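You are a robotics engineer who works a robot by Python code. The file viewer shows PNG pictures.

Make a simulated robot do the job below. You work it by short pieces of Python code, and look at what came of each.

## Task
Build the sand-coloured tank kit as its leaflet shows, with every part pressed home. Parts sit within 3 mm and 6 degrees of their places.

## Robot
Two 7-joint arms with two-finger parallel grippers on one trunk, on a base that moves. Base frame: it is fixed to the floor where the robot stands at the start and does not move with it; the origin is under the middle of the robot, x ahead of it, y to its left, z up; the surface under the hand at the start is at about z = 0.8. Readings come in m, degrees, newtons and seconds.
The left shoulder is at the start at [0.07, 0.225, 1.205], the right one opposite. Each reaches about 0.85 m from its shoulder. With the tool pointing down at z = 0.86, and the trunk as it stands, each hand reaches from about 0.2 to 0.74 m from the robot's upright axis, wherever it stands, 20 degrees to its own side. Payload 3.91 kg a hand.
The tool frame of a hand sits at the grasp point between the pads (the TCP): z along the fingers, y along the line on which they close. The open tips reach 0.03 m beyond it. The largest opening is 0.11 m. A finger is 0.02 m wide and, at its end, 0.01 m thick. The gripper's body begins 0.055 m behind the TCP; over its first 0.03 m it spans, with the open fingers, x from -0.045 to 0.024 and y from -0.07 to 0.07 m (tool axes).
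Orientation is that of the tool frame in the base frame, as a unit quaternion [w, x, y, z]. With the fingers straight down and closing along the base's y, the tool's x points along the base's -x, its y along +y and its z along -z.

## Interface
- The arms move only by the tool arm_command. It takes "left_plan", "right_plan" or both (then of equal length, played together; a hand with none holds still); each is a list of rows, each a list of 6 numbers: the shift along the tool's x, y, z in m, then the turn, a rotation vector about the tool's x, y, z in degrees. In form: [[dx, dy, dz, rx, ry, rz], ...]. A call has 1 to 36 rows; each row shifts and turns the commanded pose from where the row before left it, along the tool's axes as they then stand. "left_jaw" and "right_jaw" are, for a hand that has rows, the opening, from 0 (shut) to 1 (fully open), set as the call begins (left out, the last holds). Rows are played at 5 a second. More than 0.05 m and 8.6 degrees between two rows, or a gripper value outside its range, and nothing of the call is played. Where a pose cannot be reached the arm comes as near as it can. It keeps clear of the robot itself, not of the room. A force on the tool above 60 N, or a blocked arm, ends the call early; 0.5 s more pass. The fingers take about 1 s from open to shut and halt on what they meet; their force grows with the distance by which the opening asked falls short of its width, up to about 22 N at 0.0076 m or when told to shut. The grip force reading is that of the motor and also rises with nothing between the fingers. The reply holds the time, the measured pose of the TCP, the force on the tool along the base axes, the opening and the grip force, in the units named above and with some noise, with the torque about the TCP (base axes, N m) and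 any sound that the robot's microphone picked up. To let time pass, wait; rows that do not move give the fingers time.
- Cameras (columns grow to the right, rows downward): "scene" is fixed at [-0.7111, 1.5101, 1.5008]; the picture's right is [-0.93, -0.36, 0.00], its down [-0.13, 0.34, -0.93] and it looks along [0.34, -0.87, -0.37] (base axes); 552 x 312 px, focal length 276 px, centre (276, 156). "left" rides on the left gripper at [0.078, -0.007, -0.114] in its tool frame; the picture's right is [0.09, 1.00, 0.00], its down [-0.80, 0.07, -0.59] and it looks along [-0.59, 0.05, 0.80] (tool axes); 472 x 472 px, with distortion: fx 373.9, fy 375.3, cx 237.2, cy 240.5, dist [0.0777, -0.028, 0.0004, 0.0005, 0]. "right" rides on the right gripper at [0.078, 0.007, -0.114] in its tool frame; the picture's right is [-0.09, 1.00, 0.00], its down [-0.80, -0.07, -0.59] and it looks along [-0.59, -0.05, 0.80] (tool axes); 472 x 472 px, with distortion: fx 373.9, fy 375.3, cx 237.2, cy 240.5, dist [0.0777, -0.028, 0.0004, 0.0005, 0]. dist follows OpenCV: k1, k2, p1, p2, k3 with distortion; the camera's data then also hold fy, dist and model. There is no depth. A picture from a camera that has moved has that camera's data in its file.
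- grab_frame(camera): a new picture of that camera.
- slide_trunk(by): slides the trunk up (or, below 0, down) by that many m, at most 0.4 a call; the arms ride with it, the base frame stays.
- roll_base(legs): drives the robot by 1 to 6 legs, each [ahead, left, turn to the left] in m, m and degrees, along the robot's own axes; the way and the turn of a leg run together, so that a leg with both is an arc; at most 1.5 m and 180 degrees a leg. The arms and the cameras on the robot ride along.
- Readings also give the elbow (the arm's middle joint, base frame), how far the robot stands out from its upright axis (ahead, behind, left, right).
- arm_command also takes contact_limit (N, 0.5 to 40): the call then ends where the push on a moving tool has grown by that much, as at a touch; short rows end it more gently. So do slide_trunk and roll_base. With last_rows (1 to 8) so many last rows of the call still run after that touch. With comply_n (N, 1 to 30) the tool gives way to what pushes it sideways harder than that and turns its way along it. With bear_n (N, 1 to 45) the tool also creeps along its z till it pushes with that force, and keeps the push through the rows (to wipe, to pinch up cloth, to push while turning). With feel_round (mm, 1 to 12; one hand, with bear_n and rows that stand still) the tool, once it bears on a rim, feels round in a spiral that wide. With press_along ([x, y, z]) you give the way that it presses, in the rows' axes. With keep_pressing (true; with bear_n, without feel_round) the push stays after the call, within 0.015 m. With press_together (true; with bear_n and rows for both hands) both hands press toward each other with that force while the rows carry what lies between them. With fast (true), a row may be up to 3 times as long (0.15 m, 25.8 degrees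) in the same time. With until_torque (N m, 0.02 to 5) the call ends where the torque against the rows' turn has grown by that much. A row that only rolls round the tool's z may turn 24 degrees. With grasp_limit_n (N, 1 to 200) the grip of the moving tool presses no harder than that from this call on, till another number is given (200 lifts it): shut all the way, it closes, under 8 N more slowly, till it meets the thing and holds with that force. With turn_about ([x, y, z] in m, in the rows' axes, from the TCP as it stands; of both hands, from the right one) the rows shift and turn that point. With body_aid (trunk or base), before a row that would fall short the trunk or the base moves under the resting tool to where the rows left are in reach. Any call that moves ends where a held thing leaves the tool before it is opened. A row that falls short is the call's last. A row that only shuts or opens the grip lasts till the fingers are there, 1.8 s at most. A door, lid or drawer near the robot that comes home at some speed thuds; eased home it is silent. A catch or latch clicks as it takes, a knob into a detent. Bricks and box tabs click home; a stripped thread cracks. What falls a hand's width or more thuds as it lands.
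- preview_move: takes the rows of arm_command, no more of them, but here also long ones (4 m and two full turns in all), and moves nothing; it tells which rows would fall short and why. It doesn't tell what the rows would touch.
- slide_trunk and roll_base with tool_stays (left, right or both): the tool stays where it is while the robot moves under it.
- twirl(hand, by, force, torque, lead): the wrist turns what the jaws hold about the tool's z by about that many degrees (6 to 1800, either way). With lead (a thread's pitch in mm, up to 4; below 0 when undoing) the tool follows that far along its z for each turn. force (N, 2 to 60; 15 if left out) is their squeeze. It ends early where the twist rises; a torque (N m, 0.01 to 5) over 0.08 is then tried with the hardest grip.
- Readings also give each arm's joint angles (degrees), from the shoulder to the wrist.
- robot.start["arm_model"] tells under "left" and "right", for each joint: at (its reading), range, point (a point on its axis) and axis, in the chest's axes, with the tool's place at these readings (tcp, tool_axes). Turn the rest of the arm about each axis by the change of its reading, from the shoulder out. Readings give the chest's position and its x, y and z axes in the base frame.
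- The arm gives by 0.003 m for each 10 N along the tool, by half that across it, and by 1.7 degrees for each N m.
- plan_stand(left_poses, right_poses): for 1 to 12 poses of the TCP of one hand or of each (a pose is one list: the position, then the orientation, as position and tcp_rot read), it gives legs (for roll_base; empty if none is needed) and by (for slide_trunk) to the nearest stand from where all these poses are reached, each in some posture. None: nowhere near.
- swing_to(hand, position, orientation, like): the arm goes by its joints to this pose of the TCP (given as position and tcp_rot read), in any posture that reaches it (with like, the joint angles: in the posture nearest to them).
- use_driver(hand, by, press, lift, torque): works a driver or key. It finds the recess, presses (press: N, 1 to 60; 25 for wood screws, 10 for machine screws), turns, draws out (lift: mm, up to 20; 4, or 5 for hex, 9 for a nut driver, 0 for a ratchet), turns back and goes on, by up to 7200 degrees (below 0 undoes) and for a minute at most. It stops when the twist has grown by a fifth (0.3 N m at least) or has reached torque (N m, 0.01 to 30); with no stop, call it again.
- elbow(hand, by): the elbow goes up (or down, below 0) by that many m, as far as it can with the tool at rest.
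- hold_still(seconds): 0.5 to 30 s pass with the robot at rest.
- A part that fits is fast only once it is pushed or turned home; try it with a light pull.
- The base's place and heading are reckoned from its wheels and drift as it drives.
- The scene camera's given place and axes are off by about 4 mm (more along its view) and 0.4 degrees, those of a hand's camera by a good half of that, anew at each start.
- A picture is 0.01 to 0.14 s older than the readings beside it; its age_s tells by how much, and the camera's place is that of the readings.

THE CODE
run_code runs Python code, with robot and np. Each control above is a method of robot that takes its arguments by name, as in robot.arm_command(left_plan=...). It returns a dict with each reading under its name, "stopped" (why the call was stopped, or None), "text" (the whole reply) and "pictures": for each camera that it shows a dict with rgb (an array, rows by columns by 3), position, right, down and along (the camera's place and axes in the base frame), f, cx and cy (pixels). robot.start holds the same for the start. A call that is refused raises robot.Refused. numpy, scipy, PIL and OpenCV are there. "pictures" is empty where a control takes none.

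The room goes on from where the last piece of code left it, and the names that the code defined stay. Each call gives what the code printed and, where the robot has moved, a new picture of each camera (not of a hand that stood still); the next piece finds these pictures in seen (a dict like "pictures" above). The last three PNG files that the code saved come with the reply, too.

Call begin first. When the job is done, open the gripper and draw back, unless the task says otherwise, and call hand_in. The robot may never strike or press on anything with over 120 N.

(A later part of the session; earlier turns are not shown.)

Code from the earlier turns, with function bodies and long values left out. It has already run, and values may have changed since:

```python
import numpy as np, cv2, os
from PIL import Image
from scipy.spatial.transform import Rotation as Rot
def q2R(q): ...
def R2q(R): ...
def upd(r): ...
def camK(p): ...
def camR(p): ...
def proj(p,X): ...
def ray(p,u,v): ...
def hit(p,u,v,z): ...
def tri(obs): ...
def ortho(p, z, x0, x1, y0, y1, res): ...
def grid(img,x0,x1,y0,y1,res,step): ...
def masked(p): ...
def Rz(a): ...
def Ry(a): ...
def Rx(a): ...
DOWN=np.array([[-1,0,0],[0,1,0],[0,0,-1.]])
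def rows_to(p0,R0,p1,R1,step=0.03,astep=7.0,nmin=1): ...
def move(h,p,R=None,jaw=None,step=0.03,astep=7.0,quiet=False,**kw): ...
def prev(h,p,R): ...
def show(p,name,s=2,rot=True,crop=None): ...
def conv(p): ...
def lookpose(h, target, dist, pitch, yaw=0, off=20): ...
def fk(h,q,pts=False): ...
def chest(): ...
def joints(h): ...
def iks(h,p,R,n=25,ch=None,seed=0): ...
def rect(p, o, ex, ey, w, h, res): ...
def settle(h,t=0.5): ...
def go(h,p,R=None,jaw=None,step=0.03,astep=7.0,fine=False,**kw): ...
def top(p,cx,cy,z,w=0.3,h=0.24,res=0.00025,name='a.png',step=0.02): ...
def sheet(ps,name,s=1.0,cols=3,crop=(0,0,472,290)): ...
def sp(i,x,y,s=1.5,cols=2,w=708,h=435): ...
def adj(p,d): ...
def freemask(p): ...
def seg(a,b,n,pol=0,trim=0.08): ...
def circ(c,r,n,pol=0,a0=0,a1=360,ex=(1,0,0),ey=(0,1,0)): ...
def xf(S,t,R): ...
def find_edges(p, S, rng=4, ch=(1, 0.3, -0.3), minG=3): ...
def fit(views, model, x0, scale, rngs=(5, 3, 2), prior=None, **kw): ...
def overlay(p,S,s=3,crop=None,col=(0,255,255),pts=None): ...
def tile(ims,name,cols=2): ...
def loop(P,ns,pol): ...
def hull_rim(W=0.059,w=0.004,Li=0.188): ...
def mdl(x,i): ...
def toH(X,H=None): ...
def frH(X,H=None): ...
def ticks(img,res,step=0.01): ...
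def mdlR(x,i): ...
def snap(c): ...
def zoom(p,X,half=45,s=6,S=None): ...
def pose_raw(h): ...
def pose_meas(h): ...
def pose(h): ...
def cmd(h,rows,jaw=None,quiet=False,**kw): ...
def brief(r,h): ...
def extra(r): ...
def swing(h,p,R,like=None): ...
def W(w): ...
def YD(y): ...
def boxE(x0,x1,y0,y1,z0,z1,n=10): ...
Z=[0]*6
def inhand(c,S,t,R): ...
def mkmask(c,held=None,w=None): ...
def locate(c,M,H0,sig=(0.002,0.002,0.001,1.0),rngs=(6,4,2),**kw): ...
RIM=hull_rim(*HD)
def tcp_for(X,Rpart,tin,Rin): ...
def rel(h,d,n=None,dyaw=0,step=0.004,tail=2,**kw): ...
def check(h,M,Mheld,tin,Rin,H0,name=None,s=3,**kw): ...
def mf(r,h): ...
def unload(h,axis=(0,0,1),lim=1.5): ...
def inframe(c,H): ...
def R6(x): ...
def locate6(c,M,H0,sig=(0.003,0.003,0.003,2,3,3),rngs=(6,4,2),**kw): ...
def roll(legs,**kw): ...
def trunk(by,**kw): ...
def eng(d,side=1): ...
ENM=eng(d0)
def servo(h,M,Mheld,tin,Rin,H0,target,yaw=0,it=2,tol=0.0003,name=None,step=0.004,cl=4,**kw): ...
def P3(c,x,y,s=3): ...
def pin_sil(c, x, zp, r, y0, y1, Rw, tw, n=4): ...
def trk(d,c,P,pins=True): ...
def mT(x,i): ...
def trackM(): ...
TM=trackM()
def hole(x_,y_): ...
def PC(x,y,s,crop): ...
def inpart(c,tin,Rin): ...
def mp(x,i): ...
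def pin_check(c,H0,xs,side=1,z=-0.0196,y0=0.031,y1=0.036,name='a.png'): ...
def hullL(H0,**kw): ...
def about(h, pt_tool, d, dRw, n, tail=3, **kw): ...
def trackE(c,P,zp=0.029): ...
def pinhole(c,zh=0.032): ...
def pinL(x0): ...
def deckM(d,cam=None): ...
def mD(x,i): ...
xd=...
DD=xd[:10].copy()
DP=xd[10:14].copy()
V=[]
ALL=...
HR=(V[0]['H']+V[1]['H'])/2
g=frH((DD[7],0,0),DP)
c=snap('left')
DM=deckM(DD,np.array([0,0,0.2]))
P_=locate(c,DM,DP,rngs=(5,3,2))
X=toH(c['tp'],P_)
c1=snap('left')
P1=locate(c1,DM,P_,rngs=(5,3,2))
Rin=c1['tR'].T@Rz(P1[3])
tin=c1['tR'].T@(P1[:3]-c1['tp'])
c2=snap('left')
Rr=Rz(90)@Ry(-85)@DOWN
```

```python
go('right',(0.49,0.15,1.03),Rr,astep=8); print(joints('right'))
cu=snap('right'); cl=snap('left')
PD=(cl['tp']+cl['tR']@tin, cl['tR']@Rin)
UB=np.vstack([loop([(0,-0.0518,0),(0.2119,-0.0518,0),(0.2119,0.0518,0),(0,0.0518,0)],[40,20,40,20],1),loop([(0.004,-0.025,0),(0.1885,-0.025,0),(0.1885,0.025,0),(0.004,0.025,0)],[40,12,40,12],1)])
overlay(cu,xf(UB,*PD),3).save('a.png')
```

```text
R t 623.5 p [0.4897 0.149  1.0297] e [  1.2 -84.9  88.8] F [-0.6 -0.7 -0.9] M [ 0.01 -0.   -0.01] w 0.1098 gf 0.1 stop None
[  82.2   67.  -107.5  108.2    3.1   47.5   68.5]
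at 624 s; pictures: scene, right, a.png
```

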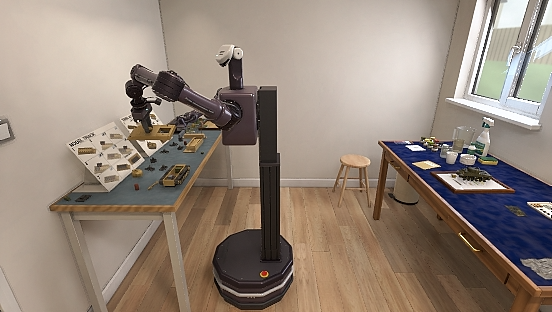

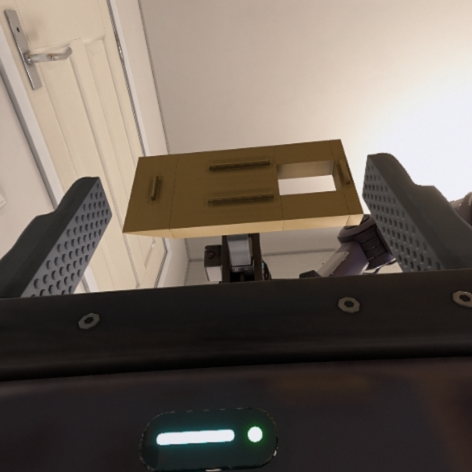

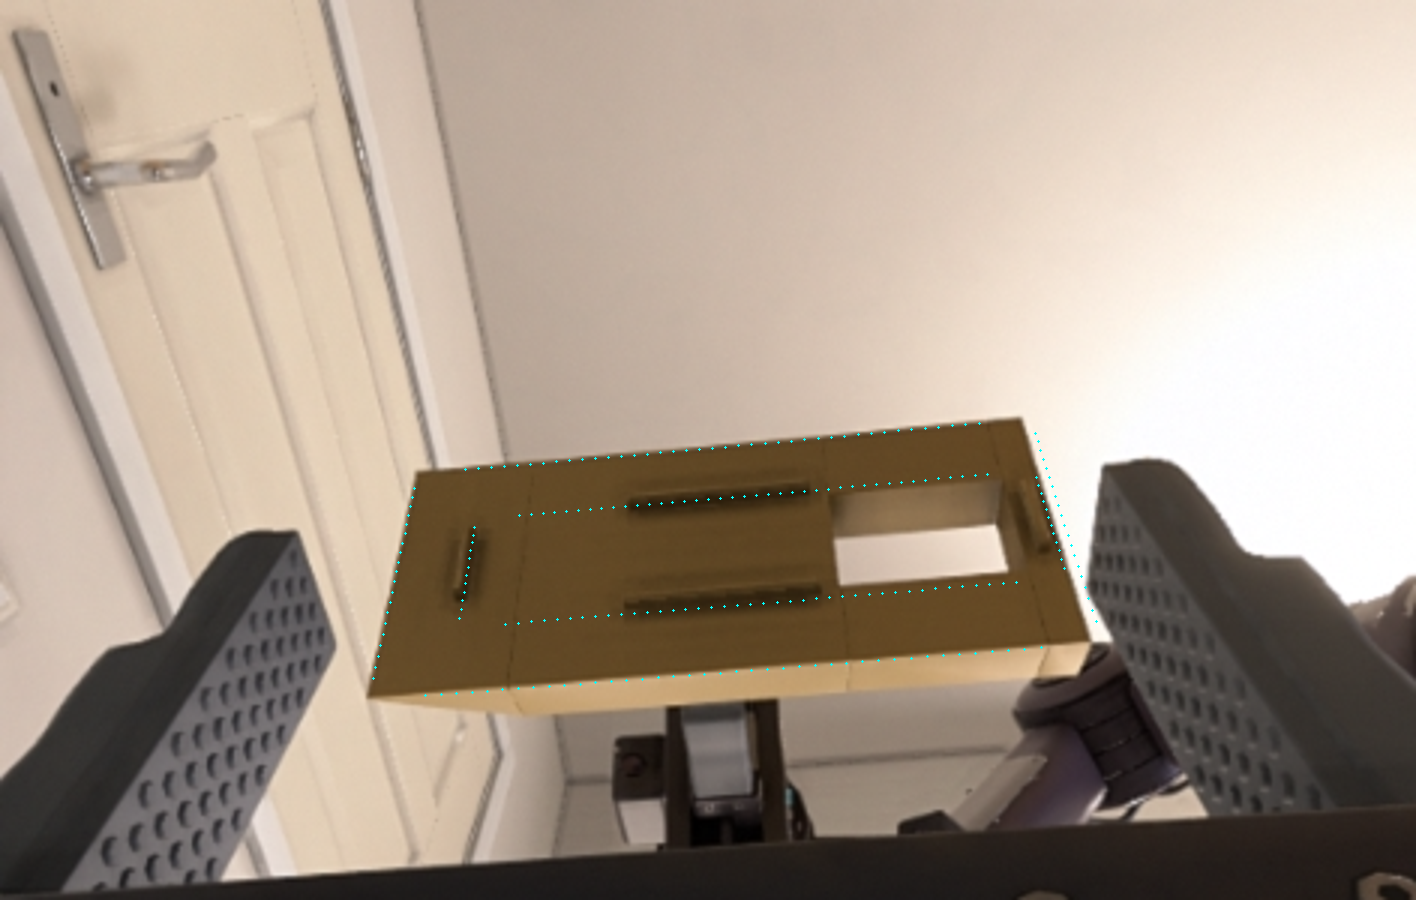

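```python
def um(x,i):
    R=PD[1]@Rot.from_rotvec(x[3:6]).as_matrix(); t=PD[0]+x[:3]
    S=np.vstack([loop([(x[6],-0.0518,0),(0.2119,-0.0518,0),(0.2119,0.0518,0),(x[6],0.0518,0)],[30,16,30,16],0),seg((0.0128,-0.021,0),(0.0688,-0.021,0),10),seg((0.0128,-0.021,0),(0.0128,0.021,0),10),seg((0.0688,-0.021,0),(0.0688,0.021,0),10)])
    return cu,xf(S,t,R)
cu['mask']=np.ones((472,472),np.uint8)
xu=fit(1,um,np.r_[np.zeros(6),0.001],[0.001]*3+[0.005]*3+[0.001],(4,3,2),prior=lambda x:x[:6]/np.r_[[0.003]*3,[0.01]*3]*0.3,ch=(0.3,0.3,0.6)); print(xu)
Ru=PD[1]@Rot.from_rotvec(xu[3:6]).as_matrix(); tu=PD[0]+xu[:3]
ims=[]
for z in (0,-0.005):
    im=rect(cu,tu+Ru@[-0.005,-0.06,z],Ru[:,0],Ru[:,1],0.225,0.12,0.00017)
    im=np.clip((im/255.)**0.8*480,0,255).astype(np.uint8); ims.append(ticks(im,0.00017,0.005))
tile(ims,'a.png',1)
```

```text
n 127 med res 0.09
[ 0.00151071  0.00194509  0.0002402  -0.00690496 -0.00257921  0.00418301  0.00099309]
at 624 s; pictures: a.png
```

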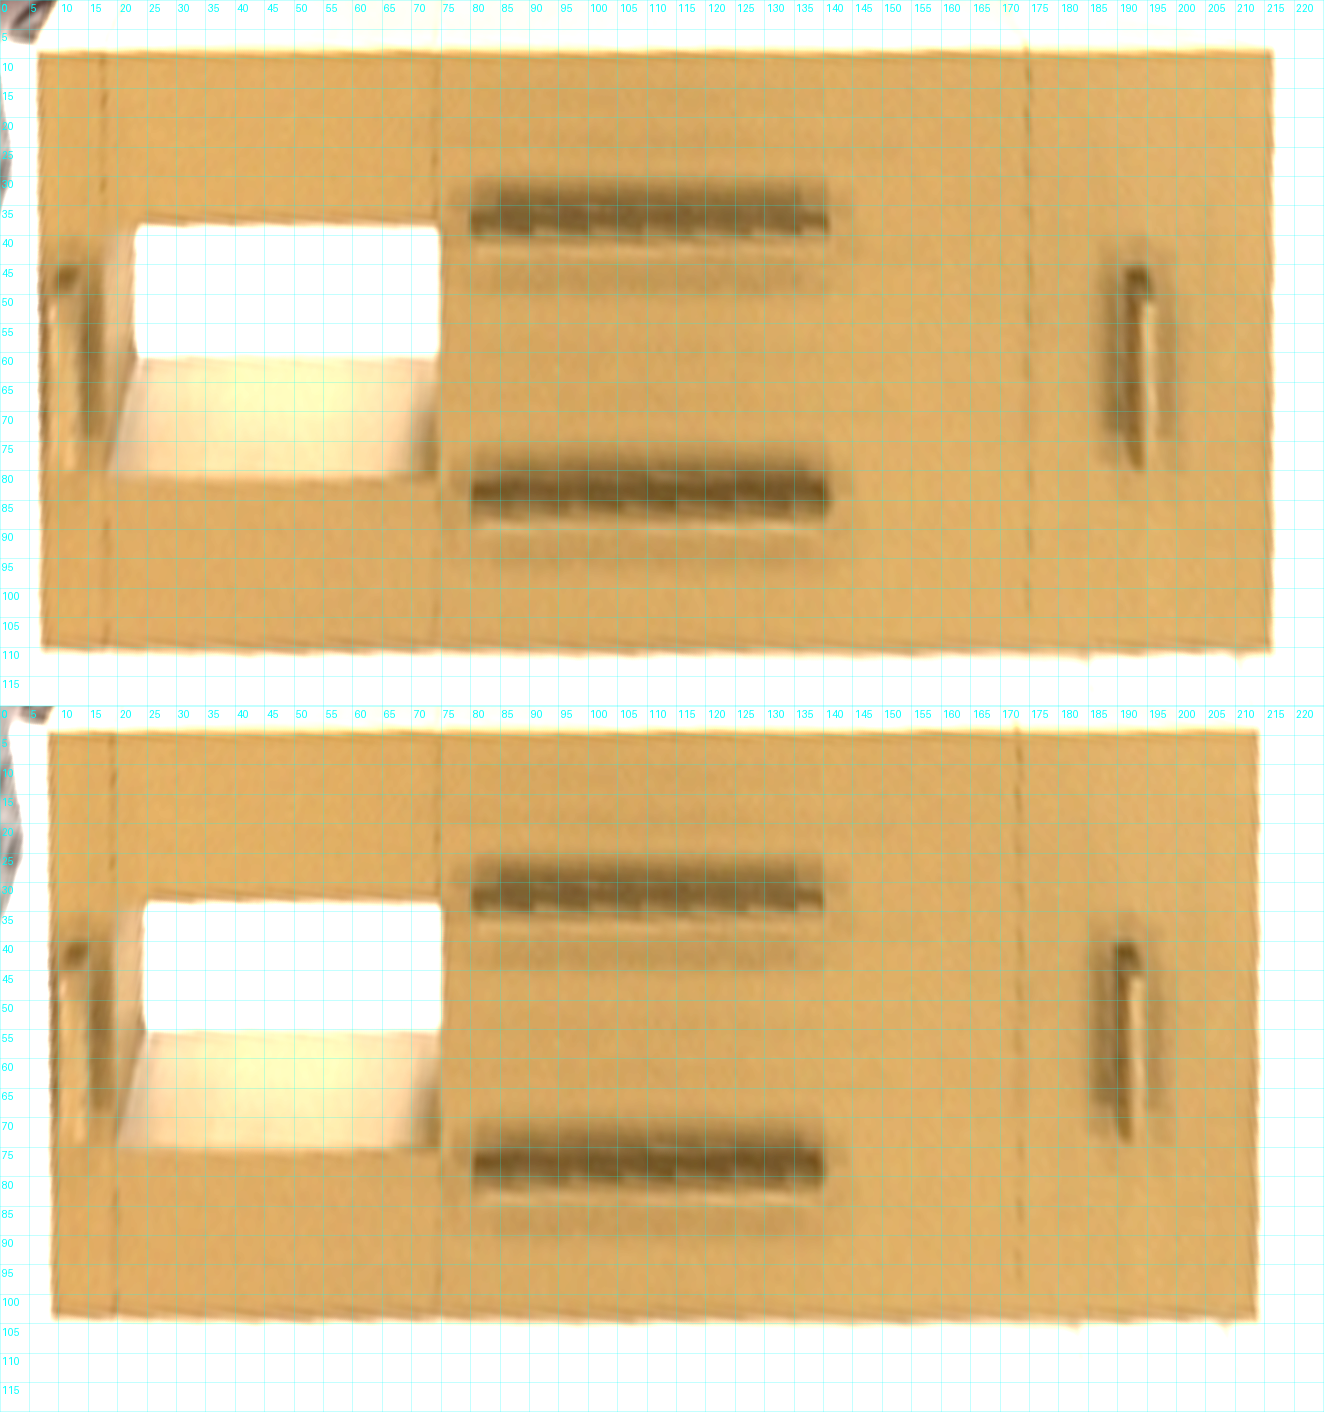

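```python
go('left',(0.52,0.46,1.05),YD(0))
p,R=lookpose('right',(0.448,0.265,0.85),0.32,22,90,off=19); print(p)
go('right',p,R); print(joints('right'))
ob=snap('right'); mkmask(ob); HO=locate(ob,RIM,HR)
def obs():
    c=snap('right'); q=dict(ob); q['rgb']=c['rgb']; return q
go('left',(0.50,0.40,0.97),YD(-60))
tgt=np.array([-0.0007,0,0])
p,R=tcp_for(frH(tgt+[0,0,0.05],HO),Rz(HO[3]),tin,Rin); print(p)
go('left',p,R)
r=go('left',p-[0,0,0.03],R,step=0.006,contact_limit=3)
def deck_obs(name='a.png'):
    c=obs(); cl=snap('left'); t=cl['tp']+cl['tR']@tin; yaw=Rot.from_matrix(cl['tR']@Rin).as_euler('xyz',degrees=True)[2]
    m=c['mask'].copy()
    P=[(x_,s*y_,z_) for s in (-1,1) for x_ in (-0.012,0.012) for y_,z_ in ((0.028,0.032),(0.04,-0.055))]+[(x_,y_,z_) for x_ in (-0.047,0.026) for y_ in (-0.072,0.072) for z_ in (-0.053,-0.12)]
    for PP in (P[:8],P[8:]): cv2.fillConvexPoly(m,cv2.convexHull(proj(c,np.array(PP)@cl['tR'].T+cl['tp']).astype(np.int32)),0)
    c['mask']=m; M=deckM(DD)
    P=locate(c,M,np.r_[t,yaw],sig=(0.003,0.003,0.001,1),rngs=(5,3,2))
    X=toH(P[:3],HO); print('deck in hull',np.round(X*1000,2),round(P[3]-HO[3],2))
    overlay(c,np.vstack([xf(M,P[:3],Rz(P[3])),xf(ALL[-144:],HO[:3],Rz(HO[3]))]),3).save(name)
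    return X,P[3]-HO[3],cl
X,dy,cl=deck_obs()
overlay(cl,xf(ALL,HO[:3],Rz(HO[3])),3).save('b.png')
```

```text
L t 625.1 p [0.5215 0.4599 1.0514] e [-0.1  0.1 -0.2] F [-0.7  0.1  0.2] M [ 0.01 -0.04 -0.01] w 0.0289 gf 22.0 stop None
[0.455      0.1700866  1.01502742]
R t 627.7 p [0.4551 0.1713 1.0147] e [ -0.2 -22.2  89.9] F [-0.5  0.2 -0.5] M [-0.03  0.02 -0.05] w 0.1098 gf 0.0 stop None
[ 119.4   43.1 -113.4  118.8  -54.4   21.6   81.2]
n 140 med res 0.06
located [  0.4472   0.3727   0.847  -90.1969]
L t 630.1 p [0.4959 0.3993 0.9686] e [  0.1   0.2 -59.9] F [-0.5 -0.  -0.7] M [-0.02  0.01 -0.02] w 0.0289 gf 22.3 stop None
[0.44672334 0.25954747 0.94906525]
L t 631.8 p [0.4475 0.2594 0.949 ] e [ -0.2  -0.  -90.4] F [0.8 0.3 0.4] M [ 0.01  0.02 -0.01] w 0.0289 gf 22.5 stop None
L t 633.5 p [0.447  0.2598 0.9196] e [ -0.2   0.  -90.3] F [-0.1  0.4 -0.7] M [-0.02 -0.    0.  ] w 0.0289 gf 21.2 stop None
n 84 med res 0.08
located [  0.448    0.3731   0.868  -90.2336]
deck in hull [-0.39  0.83 20.93] -0.04
at 634 s; pictures: scene, right, left, a.png, b.png
```

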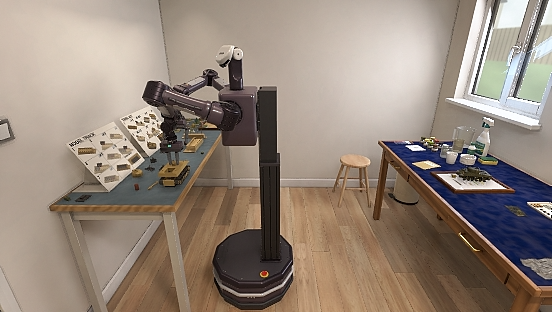

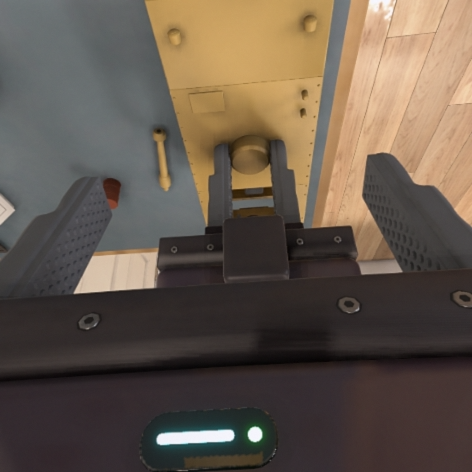

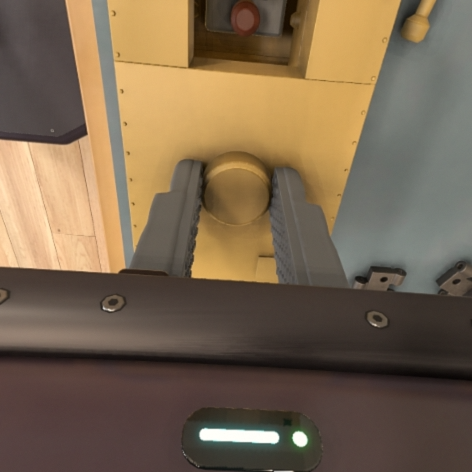

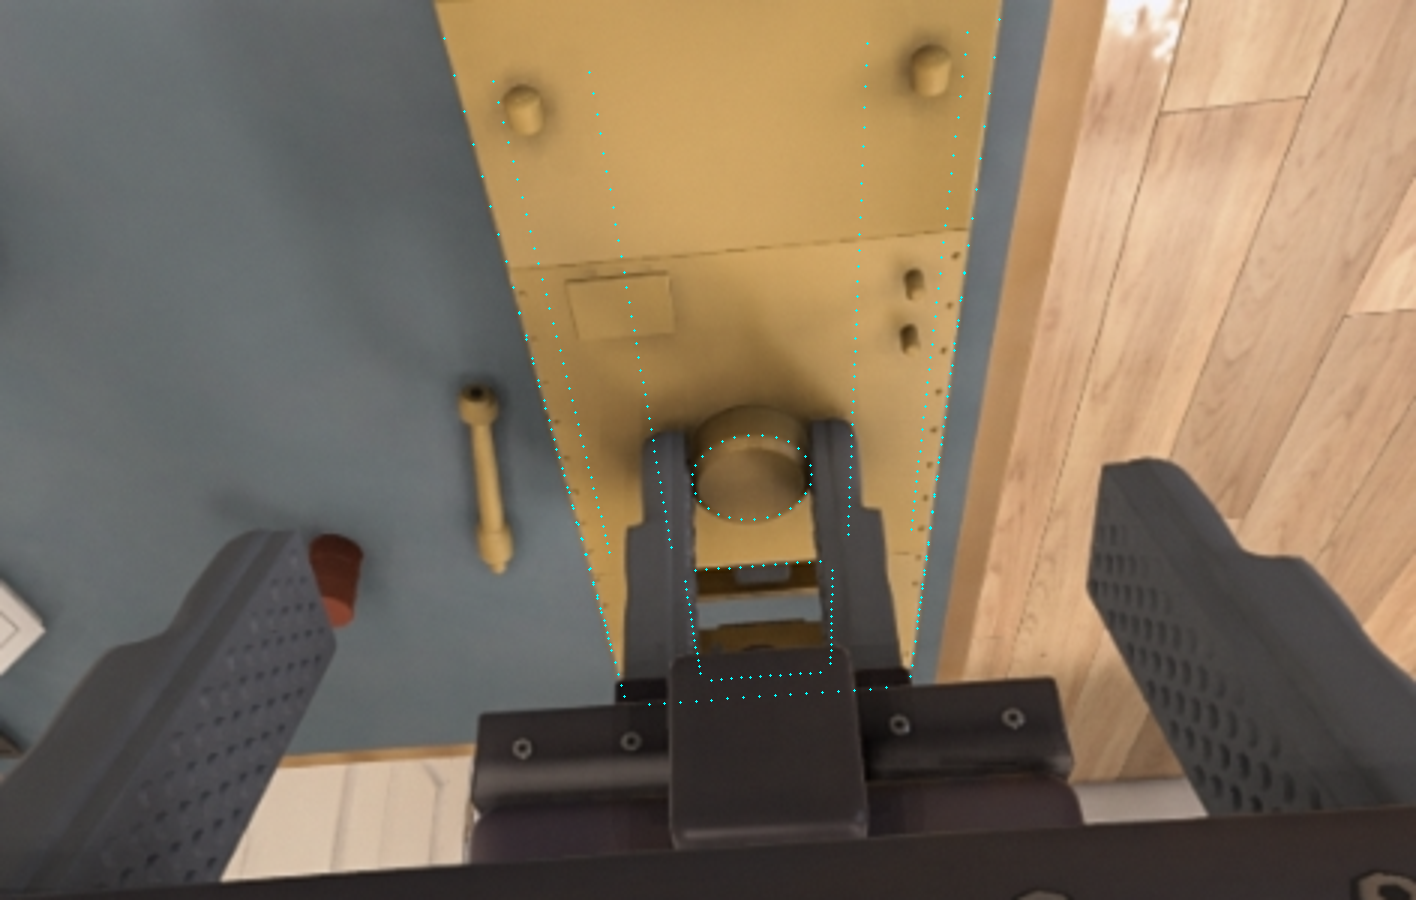

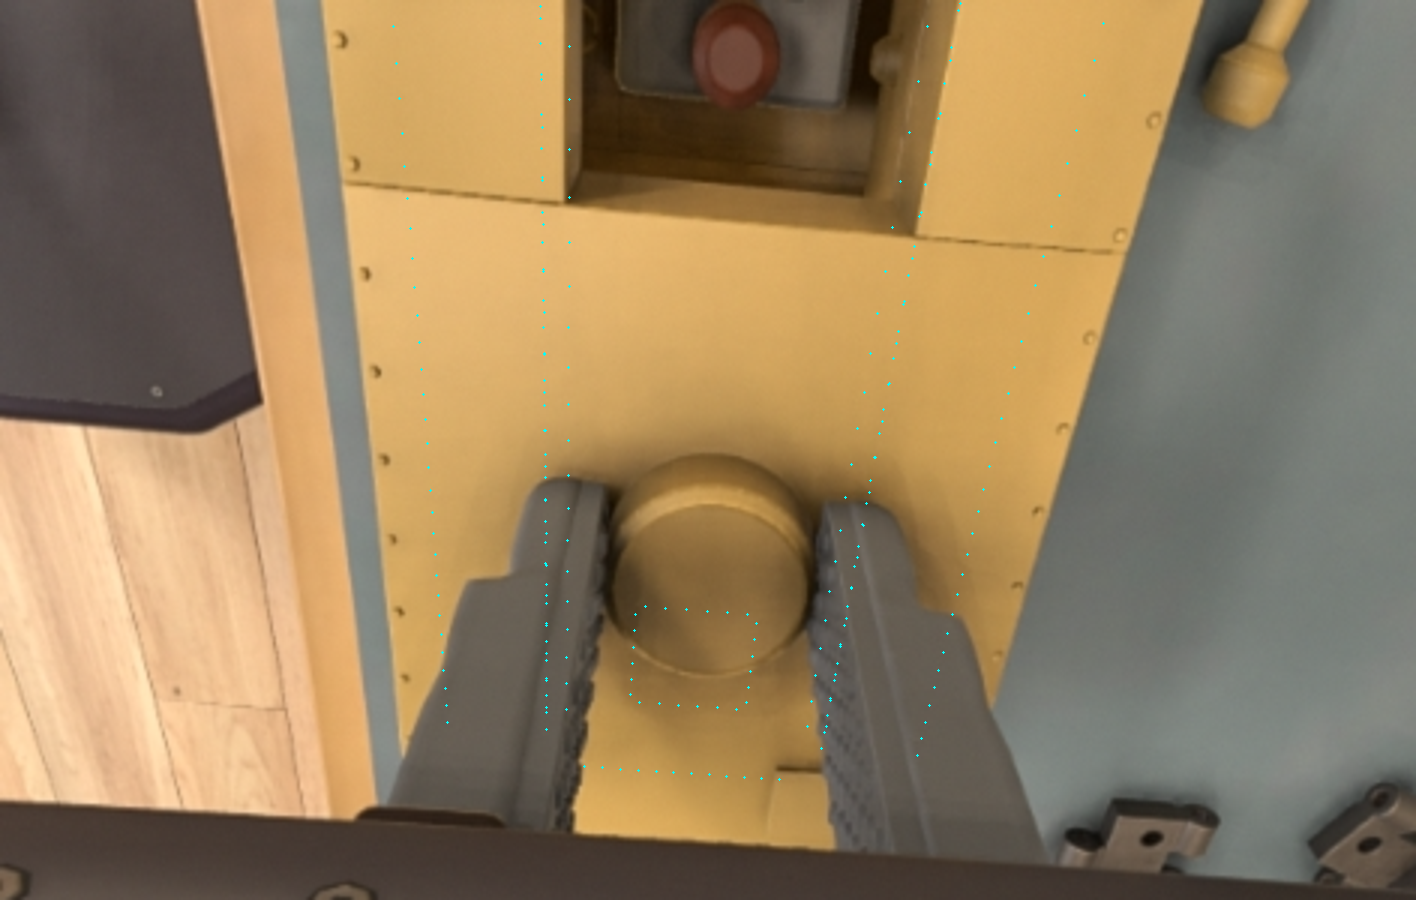

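```python
for i in range(3):
    d=np.array([-0.0007,0,0.008])-X
    if np.linalg.norm(d[:2])<0.0003 and abs(d[2])<0.002: break
    rel('left',Rz(HO[3])@d,dyaw=-dy if abs(dy)>0.1 else 0,step=0.003,contact_limit=3)
    X,dy,cl=deck_obs()
r=rel('left',(0,0,-0.012),step=0.001,contact_limit=5)
X,dy,cl=deck_obs()
```

```text
L t 635.1 p [0.4458 0.2602 0.9066] e [ -0.2  -0.  -90.3] F [ 0.2  0.2 -1.1] M [ 0.04  0.02 -0.01] w 0.0289 gf 22.3 stop None
n 81 med res 0.12
located [  0.4458   0.3736   0.8546 -90.218 ]
deck in hull [-0.86 -1.43  7.57] -0.02
L t 635.9 p [0.4471 0.2599 0.9069] e [ -0.2  -0.1 -90.3] F [ 0.8  0.8 -1.1] M [-0.02  0.02  0.01] w 0.0289 gf 22.0 stop None
n 79 med res 0.13
located [  0.4473   0.3729   0.855  -90.2411]
deck in hull [-0.21  0.11  7.91] -0.04
L t 636.7 p [0.447  0.2603 0.907 ] e [ -0.2  -0.1 -90.3] F [-1.1  0.5 -1.4] M [-0.02  0.01  0.04] w 0.0289 gf 21.4 stop None
n 79 med res 0.12
located [  0.4474   0.3733   0.8552 -90.2481]
deck in hull [-0.61  0.2   8.16] -0.05
L t 639.1 p [0.447  0.2607 0.8998] e [ -0.1  -0.  -90.4] F [ 0.7 -0.1 -0.3] M [-0.06  0.02 -0.04] w 0.0289 gf 21.9 stop stopped in row 9 (left hand): the force on the tool changed by as much as was asked; the commanded pose now lies on the row's line, as far along as the tool got
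   > heard: snap
   > stopped in row 9 (left hand): the force on the tool changed by as much as was asked; the commanded pose now lies on the row's line, as far along as the tool got
n 79 med res 0.2
located [  0.4481   0.3745   0.8489 -90.2395]
deck in hull [-1.77  0.9   1.87] -0.04
at 639 s; pictures: scene, left, a.png
```

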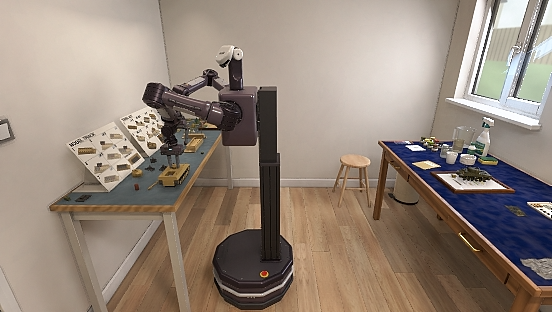

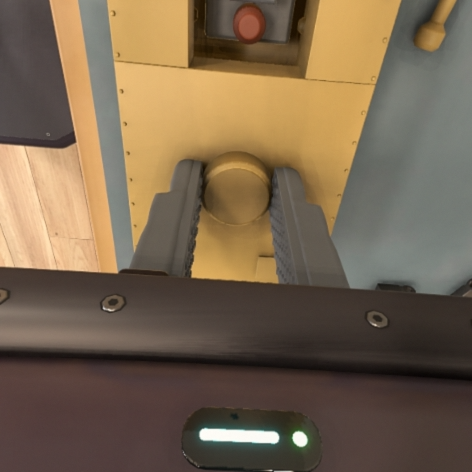

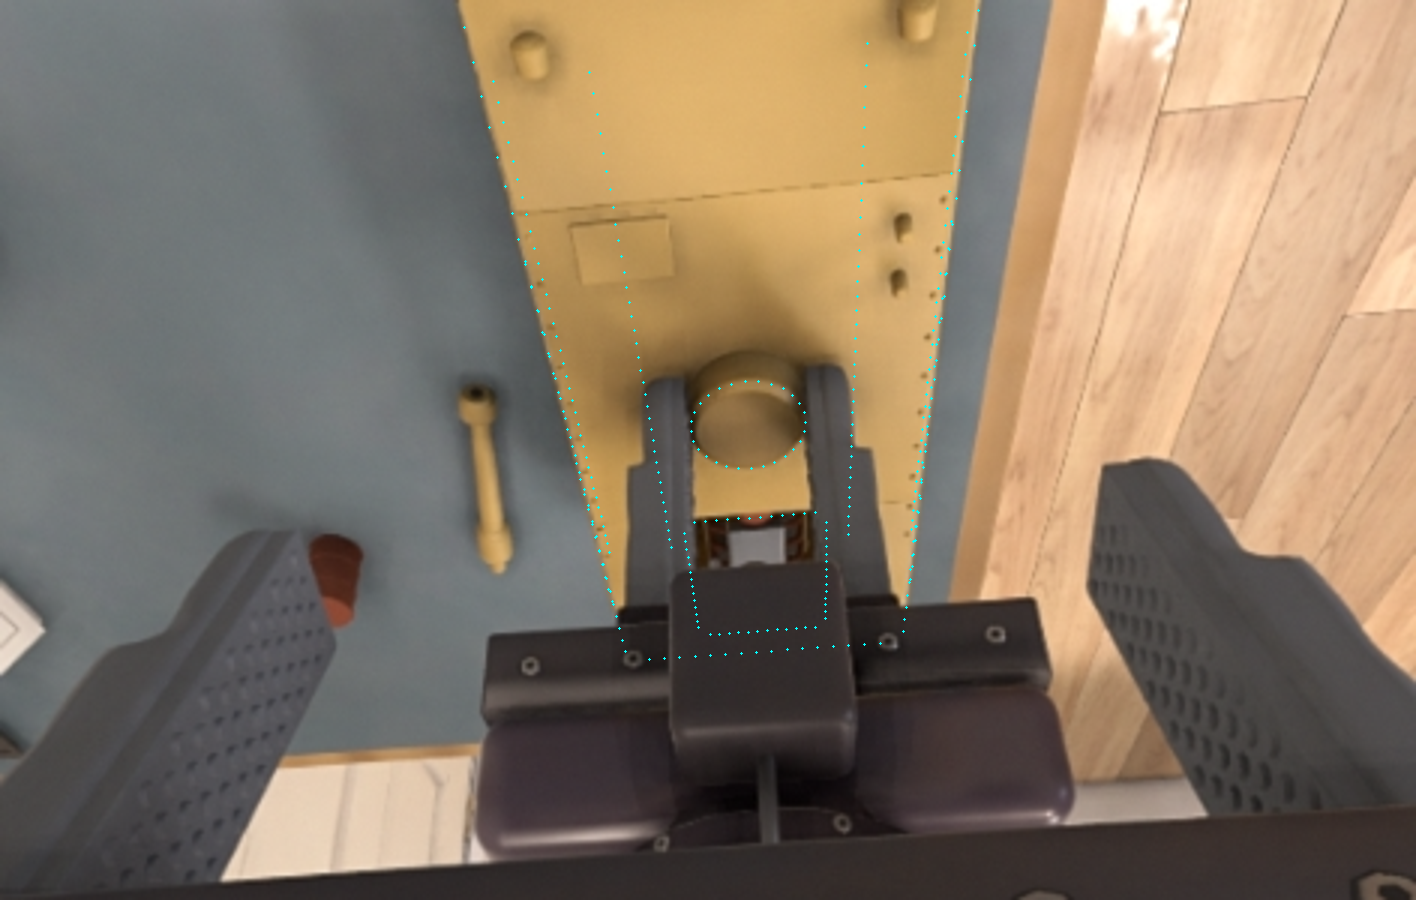

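```python
import inspect
print(pose('left'),pose('right'))
print(DD, HO)
```

```text
(array([0.44696045, 0.26072544, 0.8998397 ]), array([[ 0.00633995,  0.99997771, -0.00209183],
       [ 0.99997966, -0.00634137, -0.00067641],
       [-0.00068966, -0.00208749, -0.99999758]])) (array([0.45508075, 0.17131629, 1.01473431]), array([[-0.00102437, -0.99998964,  0.00443627],
       [-0.92584573,  0.00262487,  0.37789256],
       [-0.37790029, -0.0037202 , -0.92583883]]))
[0.21191076 0.10359285 0.09431226 0.02027542 0.01282376 0.06883311 0.04202113 0.1129484  0.01455463 0.00912809] [  0.4472021    0.37272988   0.84704571 -90.19694073]
at 639 s; pictures: none, as the robot has not moved
```

```python
r=cmd('left',[Z]*10,bear_n=15)
unload('left')
```

```text
L t 641.4 p [0.447  0.2607 0.8995] e [ -0.1  -0.  -90.3] F [-2.2  1.  15.2] M [ 0.04  0.03 -0.01] w 0.0289 gf 22.2 stop None
L t 643.3 p [0.4473 0.2605 0.9005] e [ -0.1  -0.  -90.3] F [-0.7 -0.3  0.9] M [-0.01 -0.07  0.03] w 0.0289 gf 22.3 stop None
at 643 s; pictures: scene
```

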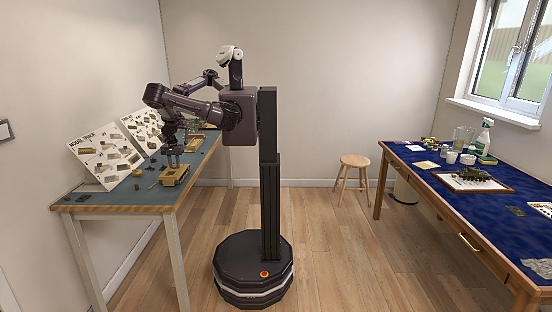

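```python
r=cmd('left',[Z]*5,jaw=W(0.045))
r=rel('left',(0,0,0.06),step=0.01)
c=snap('left'); co=snap('right')
sheet([c,co],'a.png',1.5,2)
```

```text
L t 644.9 p [0.4472 0.2606 0.9003] e [ -0.1  -0.  -90.3] F [0.6 0.1 1. ] M [ 0.02 -0.03  0.  ] w 0.045 gf 0.1 stop None
L t 647.0 p [0.4468 0.2605 0.9603] e [ -0.1  -0.  -90.3] F [-0.3 -0.4 -0.8] M [0.01 0.03 0.03] w 0.045 gf 0.1 stop None
at 647 s; pictures: scene, left, a.png
```

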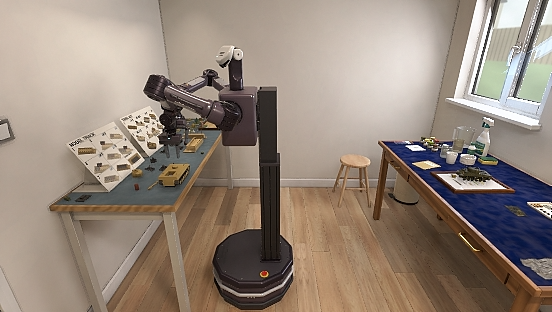

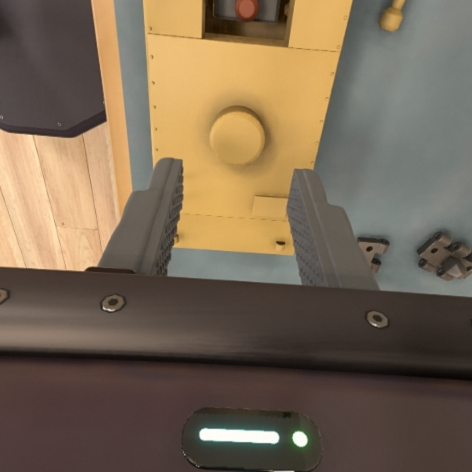

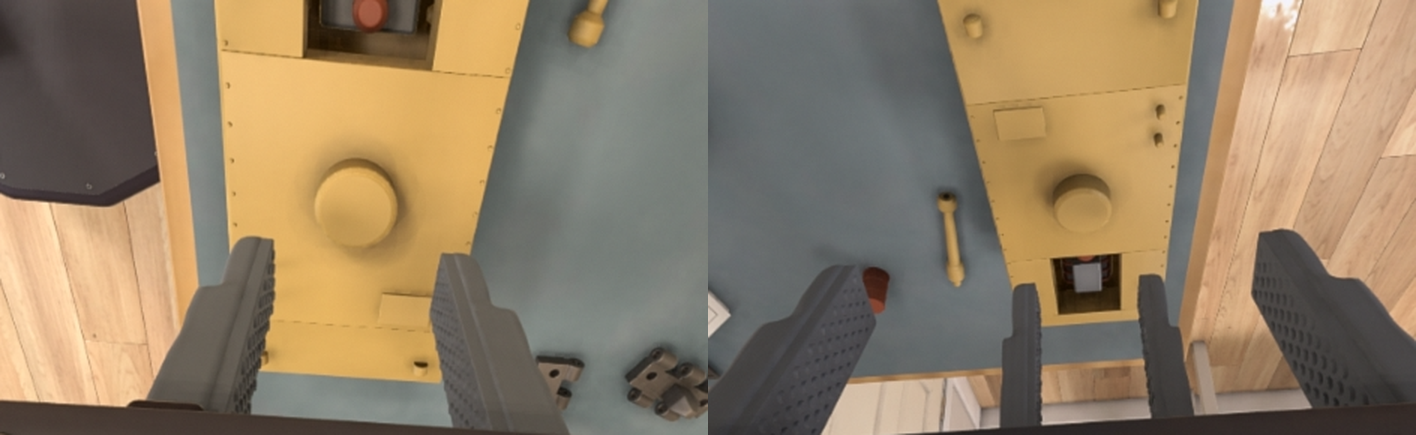

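```python
r=go('right',np.array([0.42,-0.08,1.03]),YD(90))
DK0=np.array([0.4472,0.3734,0.849,-90.2])
VD=[]
for tgt,yaw,pitch,dist in [((0.447,0.335,0.869),-90,0,0.22),((0.447,0.30,0.869),-20,0,0.22),((0.43,0.24,0.869),0,10,0.22)]:
    p,R=lookpose('left',tgt,dist,pitch,yaw,off=24)
    print(np.round(p,3))
    r=go('left',p,R,jaw=W(0.08)); VD.append(snap('left'))
sheet(VD,'a.png',1.5,2)
```

```text
R t 650.0 p [ 0.4202 -0.0811  1.0291] e [-0.  -0.2 90. ] F [-0.3 -0.8  0. ] M [-0.02  0.02 -0.01] w 0.1098 gf 0.1 stop None
[0.454 0.346 0.956]
L t 651.8 p [0.4561 0.3477 0.9541] e [ -0.2   0.1 -90.3] F [ 0.5 -0.3 -0.1] M [0.01 0.02 0.01] w 0.0798 gf 0.1 stop None
[0.439 0.311 0.956]
L t 654.6 p [0.4368 0.3098 0.9578] e [  0.1  -0.3 -19.8] F [-0.6  0.   0.3] M [-0.02  0.02  0.01] w 0.0798 gf 0.1 stop None
[0.404 0.247 0.953]
L t 656.1 p [0.4208 0.2756 0.9539] e [ 0.5 -5.4 -8.9] F [-0.5  0.1 -0.3] M [0.04 0.04 0.03] w 0.0798 gf 0.1 stop None
   > left hand out of reach, approached as far as the arm can: row 3 (row 3: joint 5, 7 at its end (1 is at the shoulder); short by 0.014 m and 4.0 degrees)
at 656 s; pictures: scene, right, left, a.png
```

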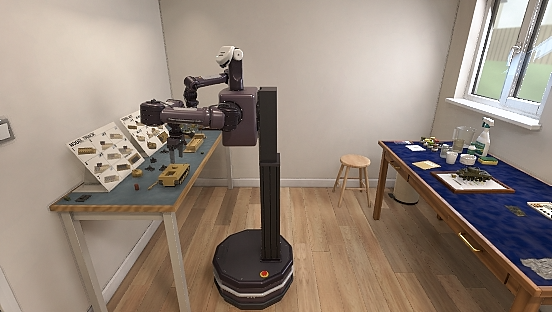

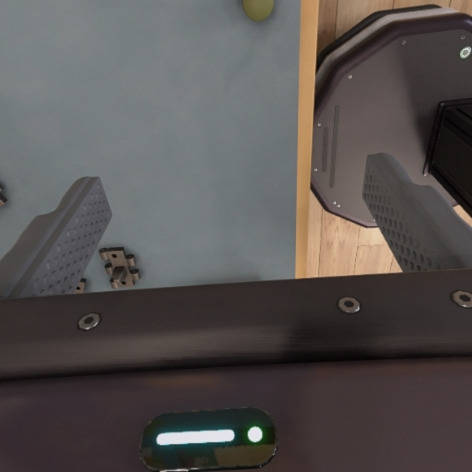

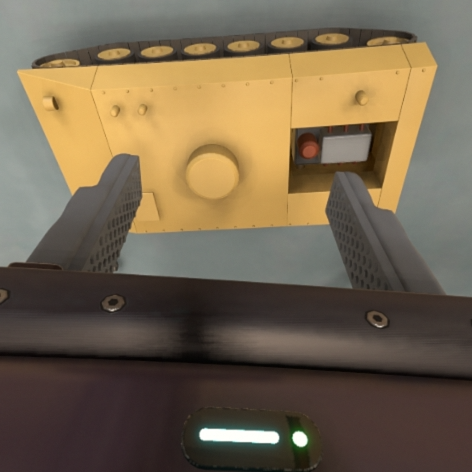

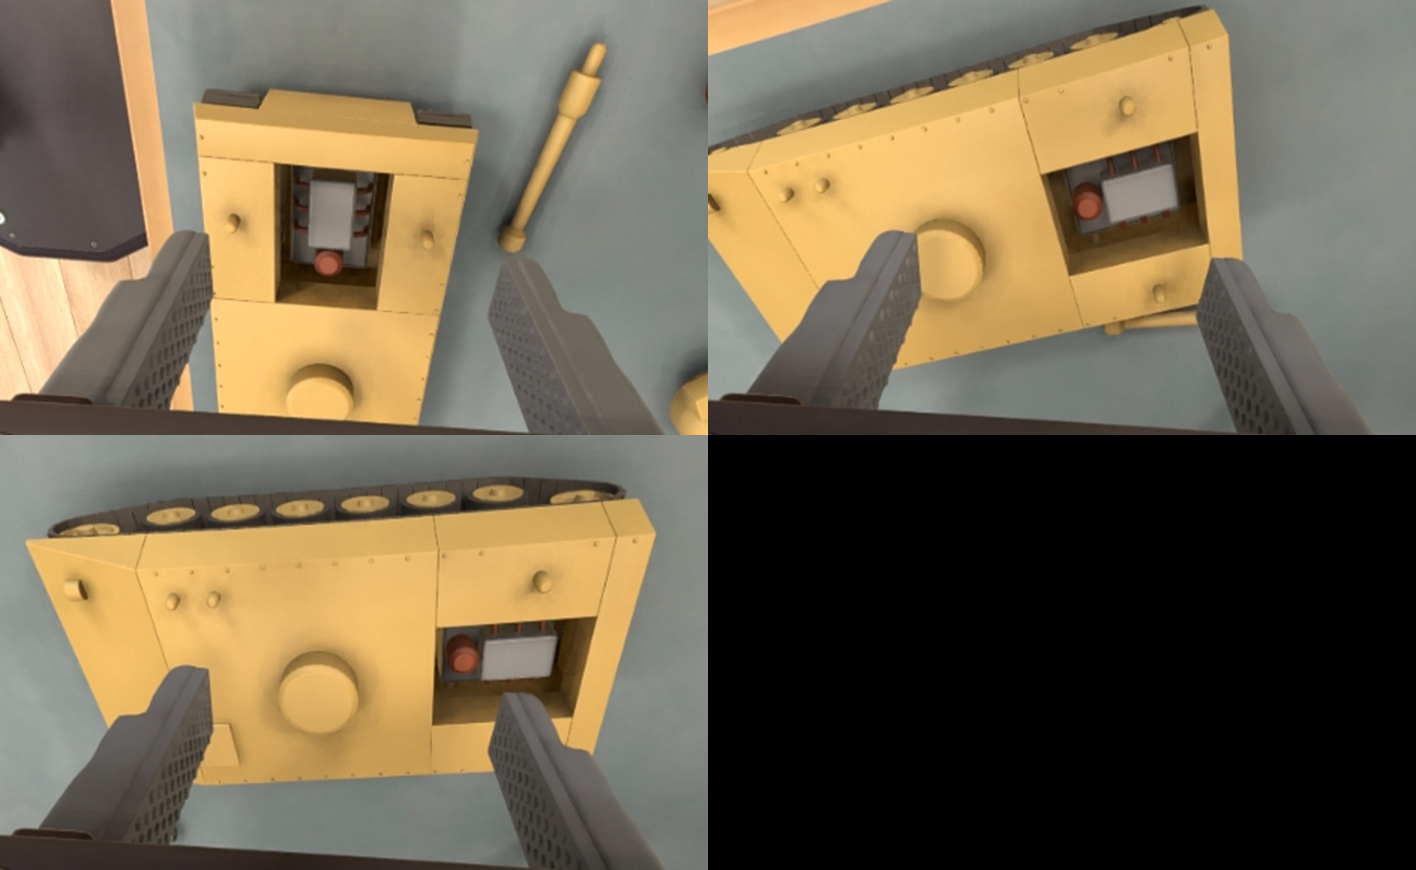

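```python
HS=[]
for c in VD:
    mkmask(c,w=0.08)
    M=deckM(DD,inframe(c,DK0)['position'])
    HS.append(locate(c,M,DK0,sig=(0.003,0.003,0.002,1)))
ims=[]
for c,H in zip(VD,HS):
    for X in [(0.152,-0.037,0.023),(0.035,-0.036,0.023),(0.035,0.036,0.023)]:
        try: ims.append(zoom(c,frH(X,H),28,8))
        except Exception as e: print(e)
tile(ims,'a.png',3)
```

```text
n 113 med res 0.16
located [  0.4473   0.3748   0.8499 -90.1348]
n 164 med res 0.12
located [  0.4465   0.3729   0.8483 -90.2156]
n 173 med res 0.12
located [  0.4469   0.3741   0.8487 -90.2751]
at 656 s; pictures: a.png
```

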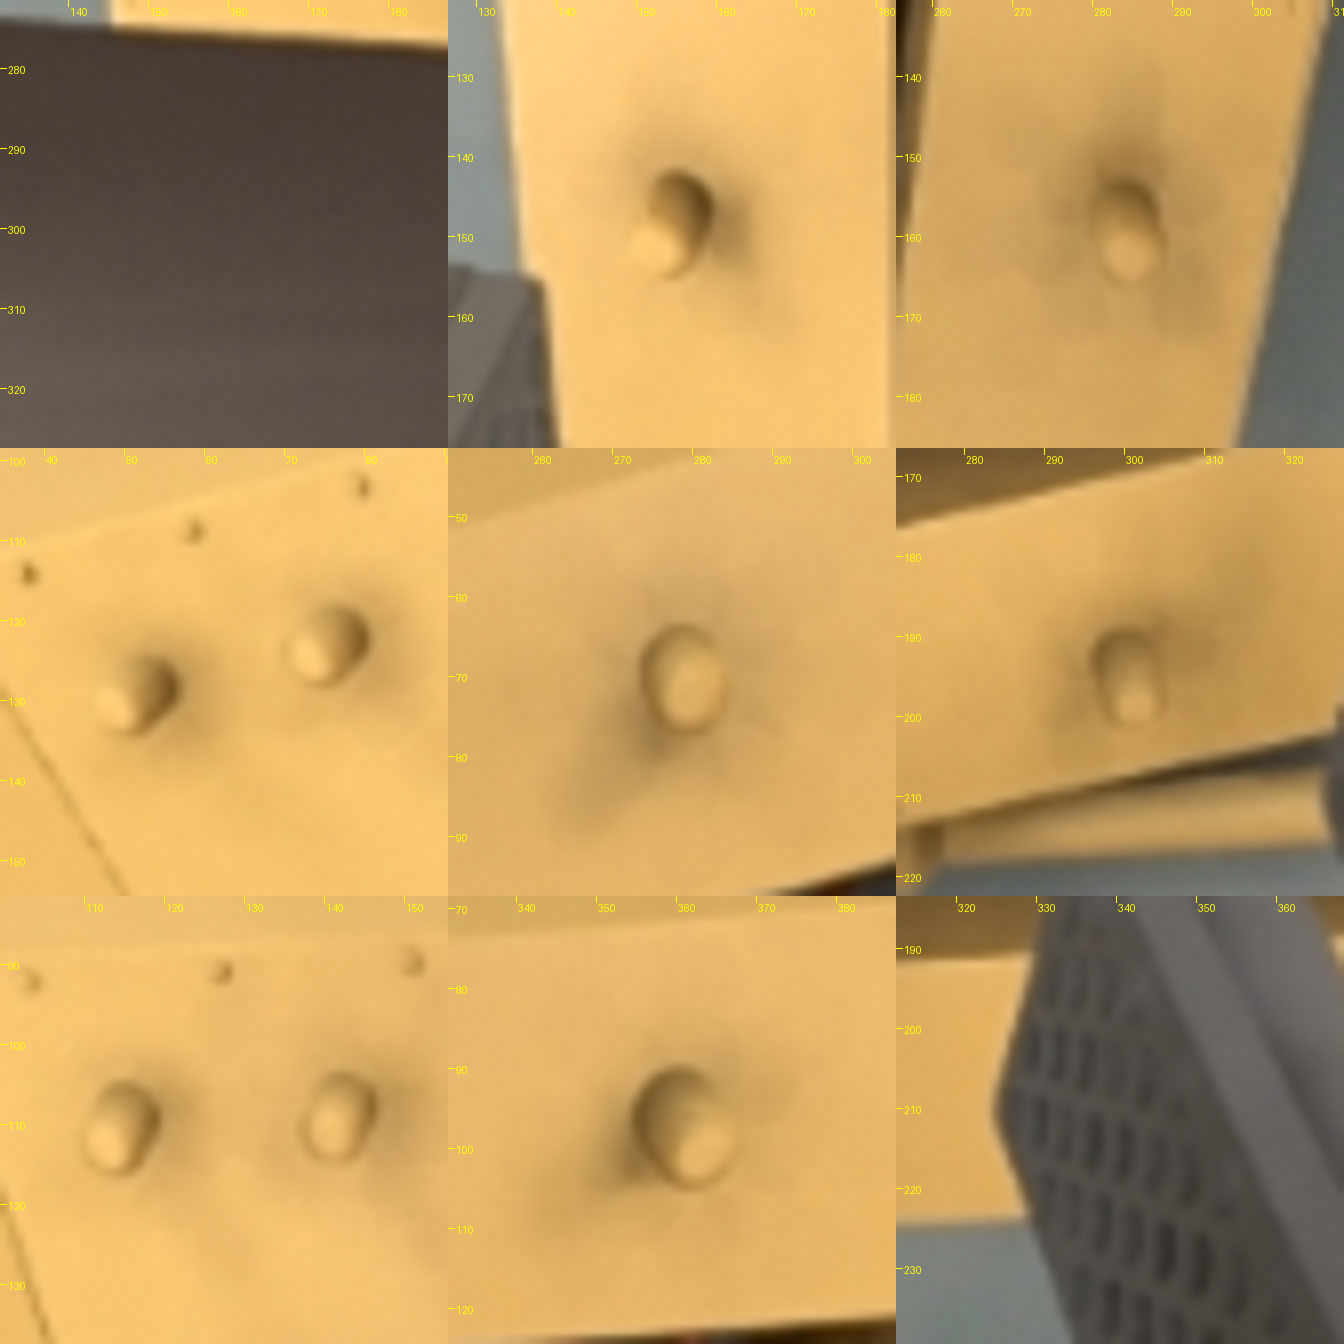

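```python
Q=[inframe(c,H) for c,H in zip(VD,HS)]
Hd=DD[3]
for nm,tops,bases in [('drumR',[(0,154.0,151.4),(1,279.8,71.9),(2,363.3,100.4)],[(0,155.6,145.8),(1,278.8,68.8),(2,360.3,95.5)]),
                ('drumL',[(0,284.8,162.6),(1,301.6,197.9)],[(0,284.0,156.9),(1,300,193.1)]),
                ('boxF',[(1,49.4,131.5),(2,113.8,112.6)],[(1,52.9,128.3),(2,115.3,108.8)]),
                ('boxR',[(1,73.9,125.1),(2,140.9,111.3)],[(1,76.8,122.1),(2,142.4,107.5)])]:
    X,res=tri([(Q[i],u,v) for i,u,v in tops]); print(nm,'top',np.round(X*1000,2),res)
    print('   base',[np.round(hit(Q[i],u,v,Hd)*1000,2) for i,u,v in bases])
    print('   top@7',[np.round(hit(Q[i],u,v,Hd+0.007)*1000,2) for i,u,v in tops])
p,R=lookpose('left',(0.80,0.44,0.80),0.36,20,0,off=14)
print(p); prev('left',p,R)
```

```text
drumR top [ 34.65 -35.88  26.93] [array([-0.6, -0.4]), array([-0. ,  0.7]), array([-0.3,  0. ])]
   base [array([ 34.5 , -35.85,  20.28]), array([ 34.52, -36.01,  20.28]), array([ 34.34, -35.65,  20.28])]
   top@7 [array([ 34.72, -35.51,  27.28]), array([ 34.61, -36.27,  27.28]), array([ 34.61, -36.03,  27.28])]
drumL top [34.67 35.71 27.67] [array([-0.1, -0.1]), array([-0.1,  0.1])]
   base [array([34.69, 36.05, 20.28]), array([34.74, 36.6 , 20.28])]
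   top@7 [array([34.91, 35.84, 27.28]), array([34.6 , 35.87, 27.28])]
boxF top [158.61 -37.15  25.78] [array([ 0.1, -0.2]), array([-0.1,  0.2])]
   base [array([159.17, -36.8 ,  20.28]), array([159.16, -36.91,  20.28])]
   top@7 [array([157.85, -37.4 ,  27.28]), array([157.98, -37.88,  27.28])]
boxR top [145.11 -36.81  24.73] [array([-0.,  0.]), array([ 0., -0.])]
   base [array([145.06, -36.83,  20.28]), array([145.16, -36.86,  20.28])]
   top@7 [array([143.78, -37.46,  27.28]), array([144.4 , -37.85,  27.28])]
[0.71097688 0.447      1.01800614]
every row is in reach
at 656 s; pictures: scene
```

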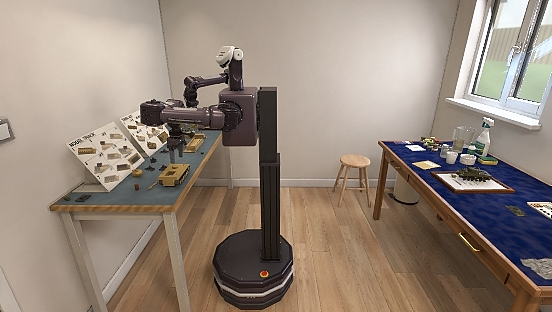

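```python
PEGD=np.array([0.0346,0.0359]); PEGB=np.array([0.1521,-0.03685])
r=go('left',np.array([0.50,0.38,1.02]),YD(-20))
r=go('left',p,R,jaw=W(0.08)); G0=snap('left')
p,R=lookpose('left',(0.86,0.47,0.80),0.30,30,0,off=8)
print(p); prev('left',p,R)
Image.fromarray(G0['rgb']).resize((944,944),Image.LANCZOS).save('a.png')
```

```text
L t 658.3 p [0.4985 0.3797 1.0197] e [ -0.2  -0.3 -20.1] F [-0.1 -0.1 -0.8] M [ 0.    0.01 -0.03] w 0.0798 gf 0.2 stop None
L t 660.6 p [0.7112 0.449  1.0176] e [  0.2 -19.9  -0.1] F [ 0.9 -0.5 -1.2] M [-0.   -0.01  0.02] w 0.0798 gf 0.1 stop None
[0.79985154 0.477      0.97667633]
every row is in reach
at 661 s; pictures: scene, left, a.png
```

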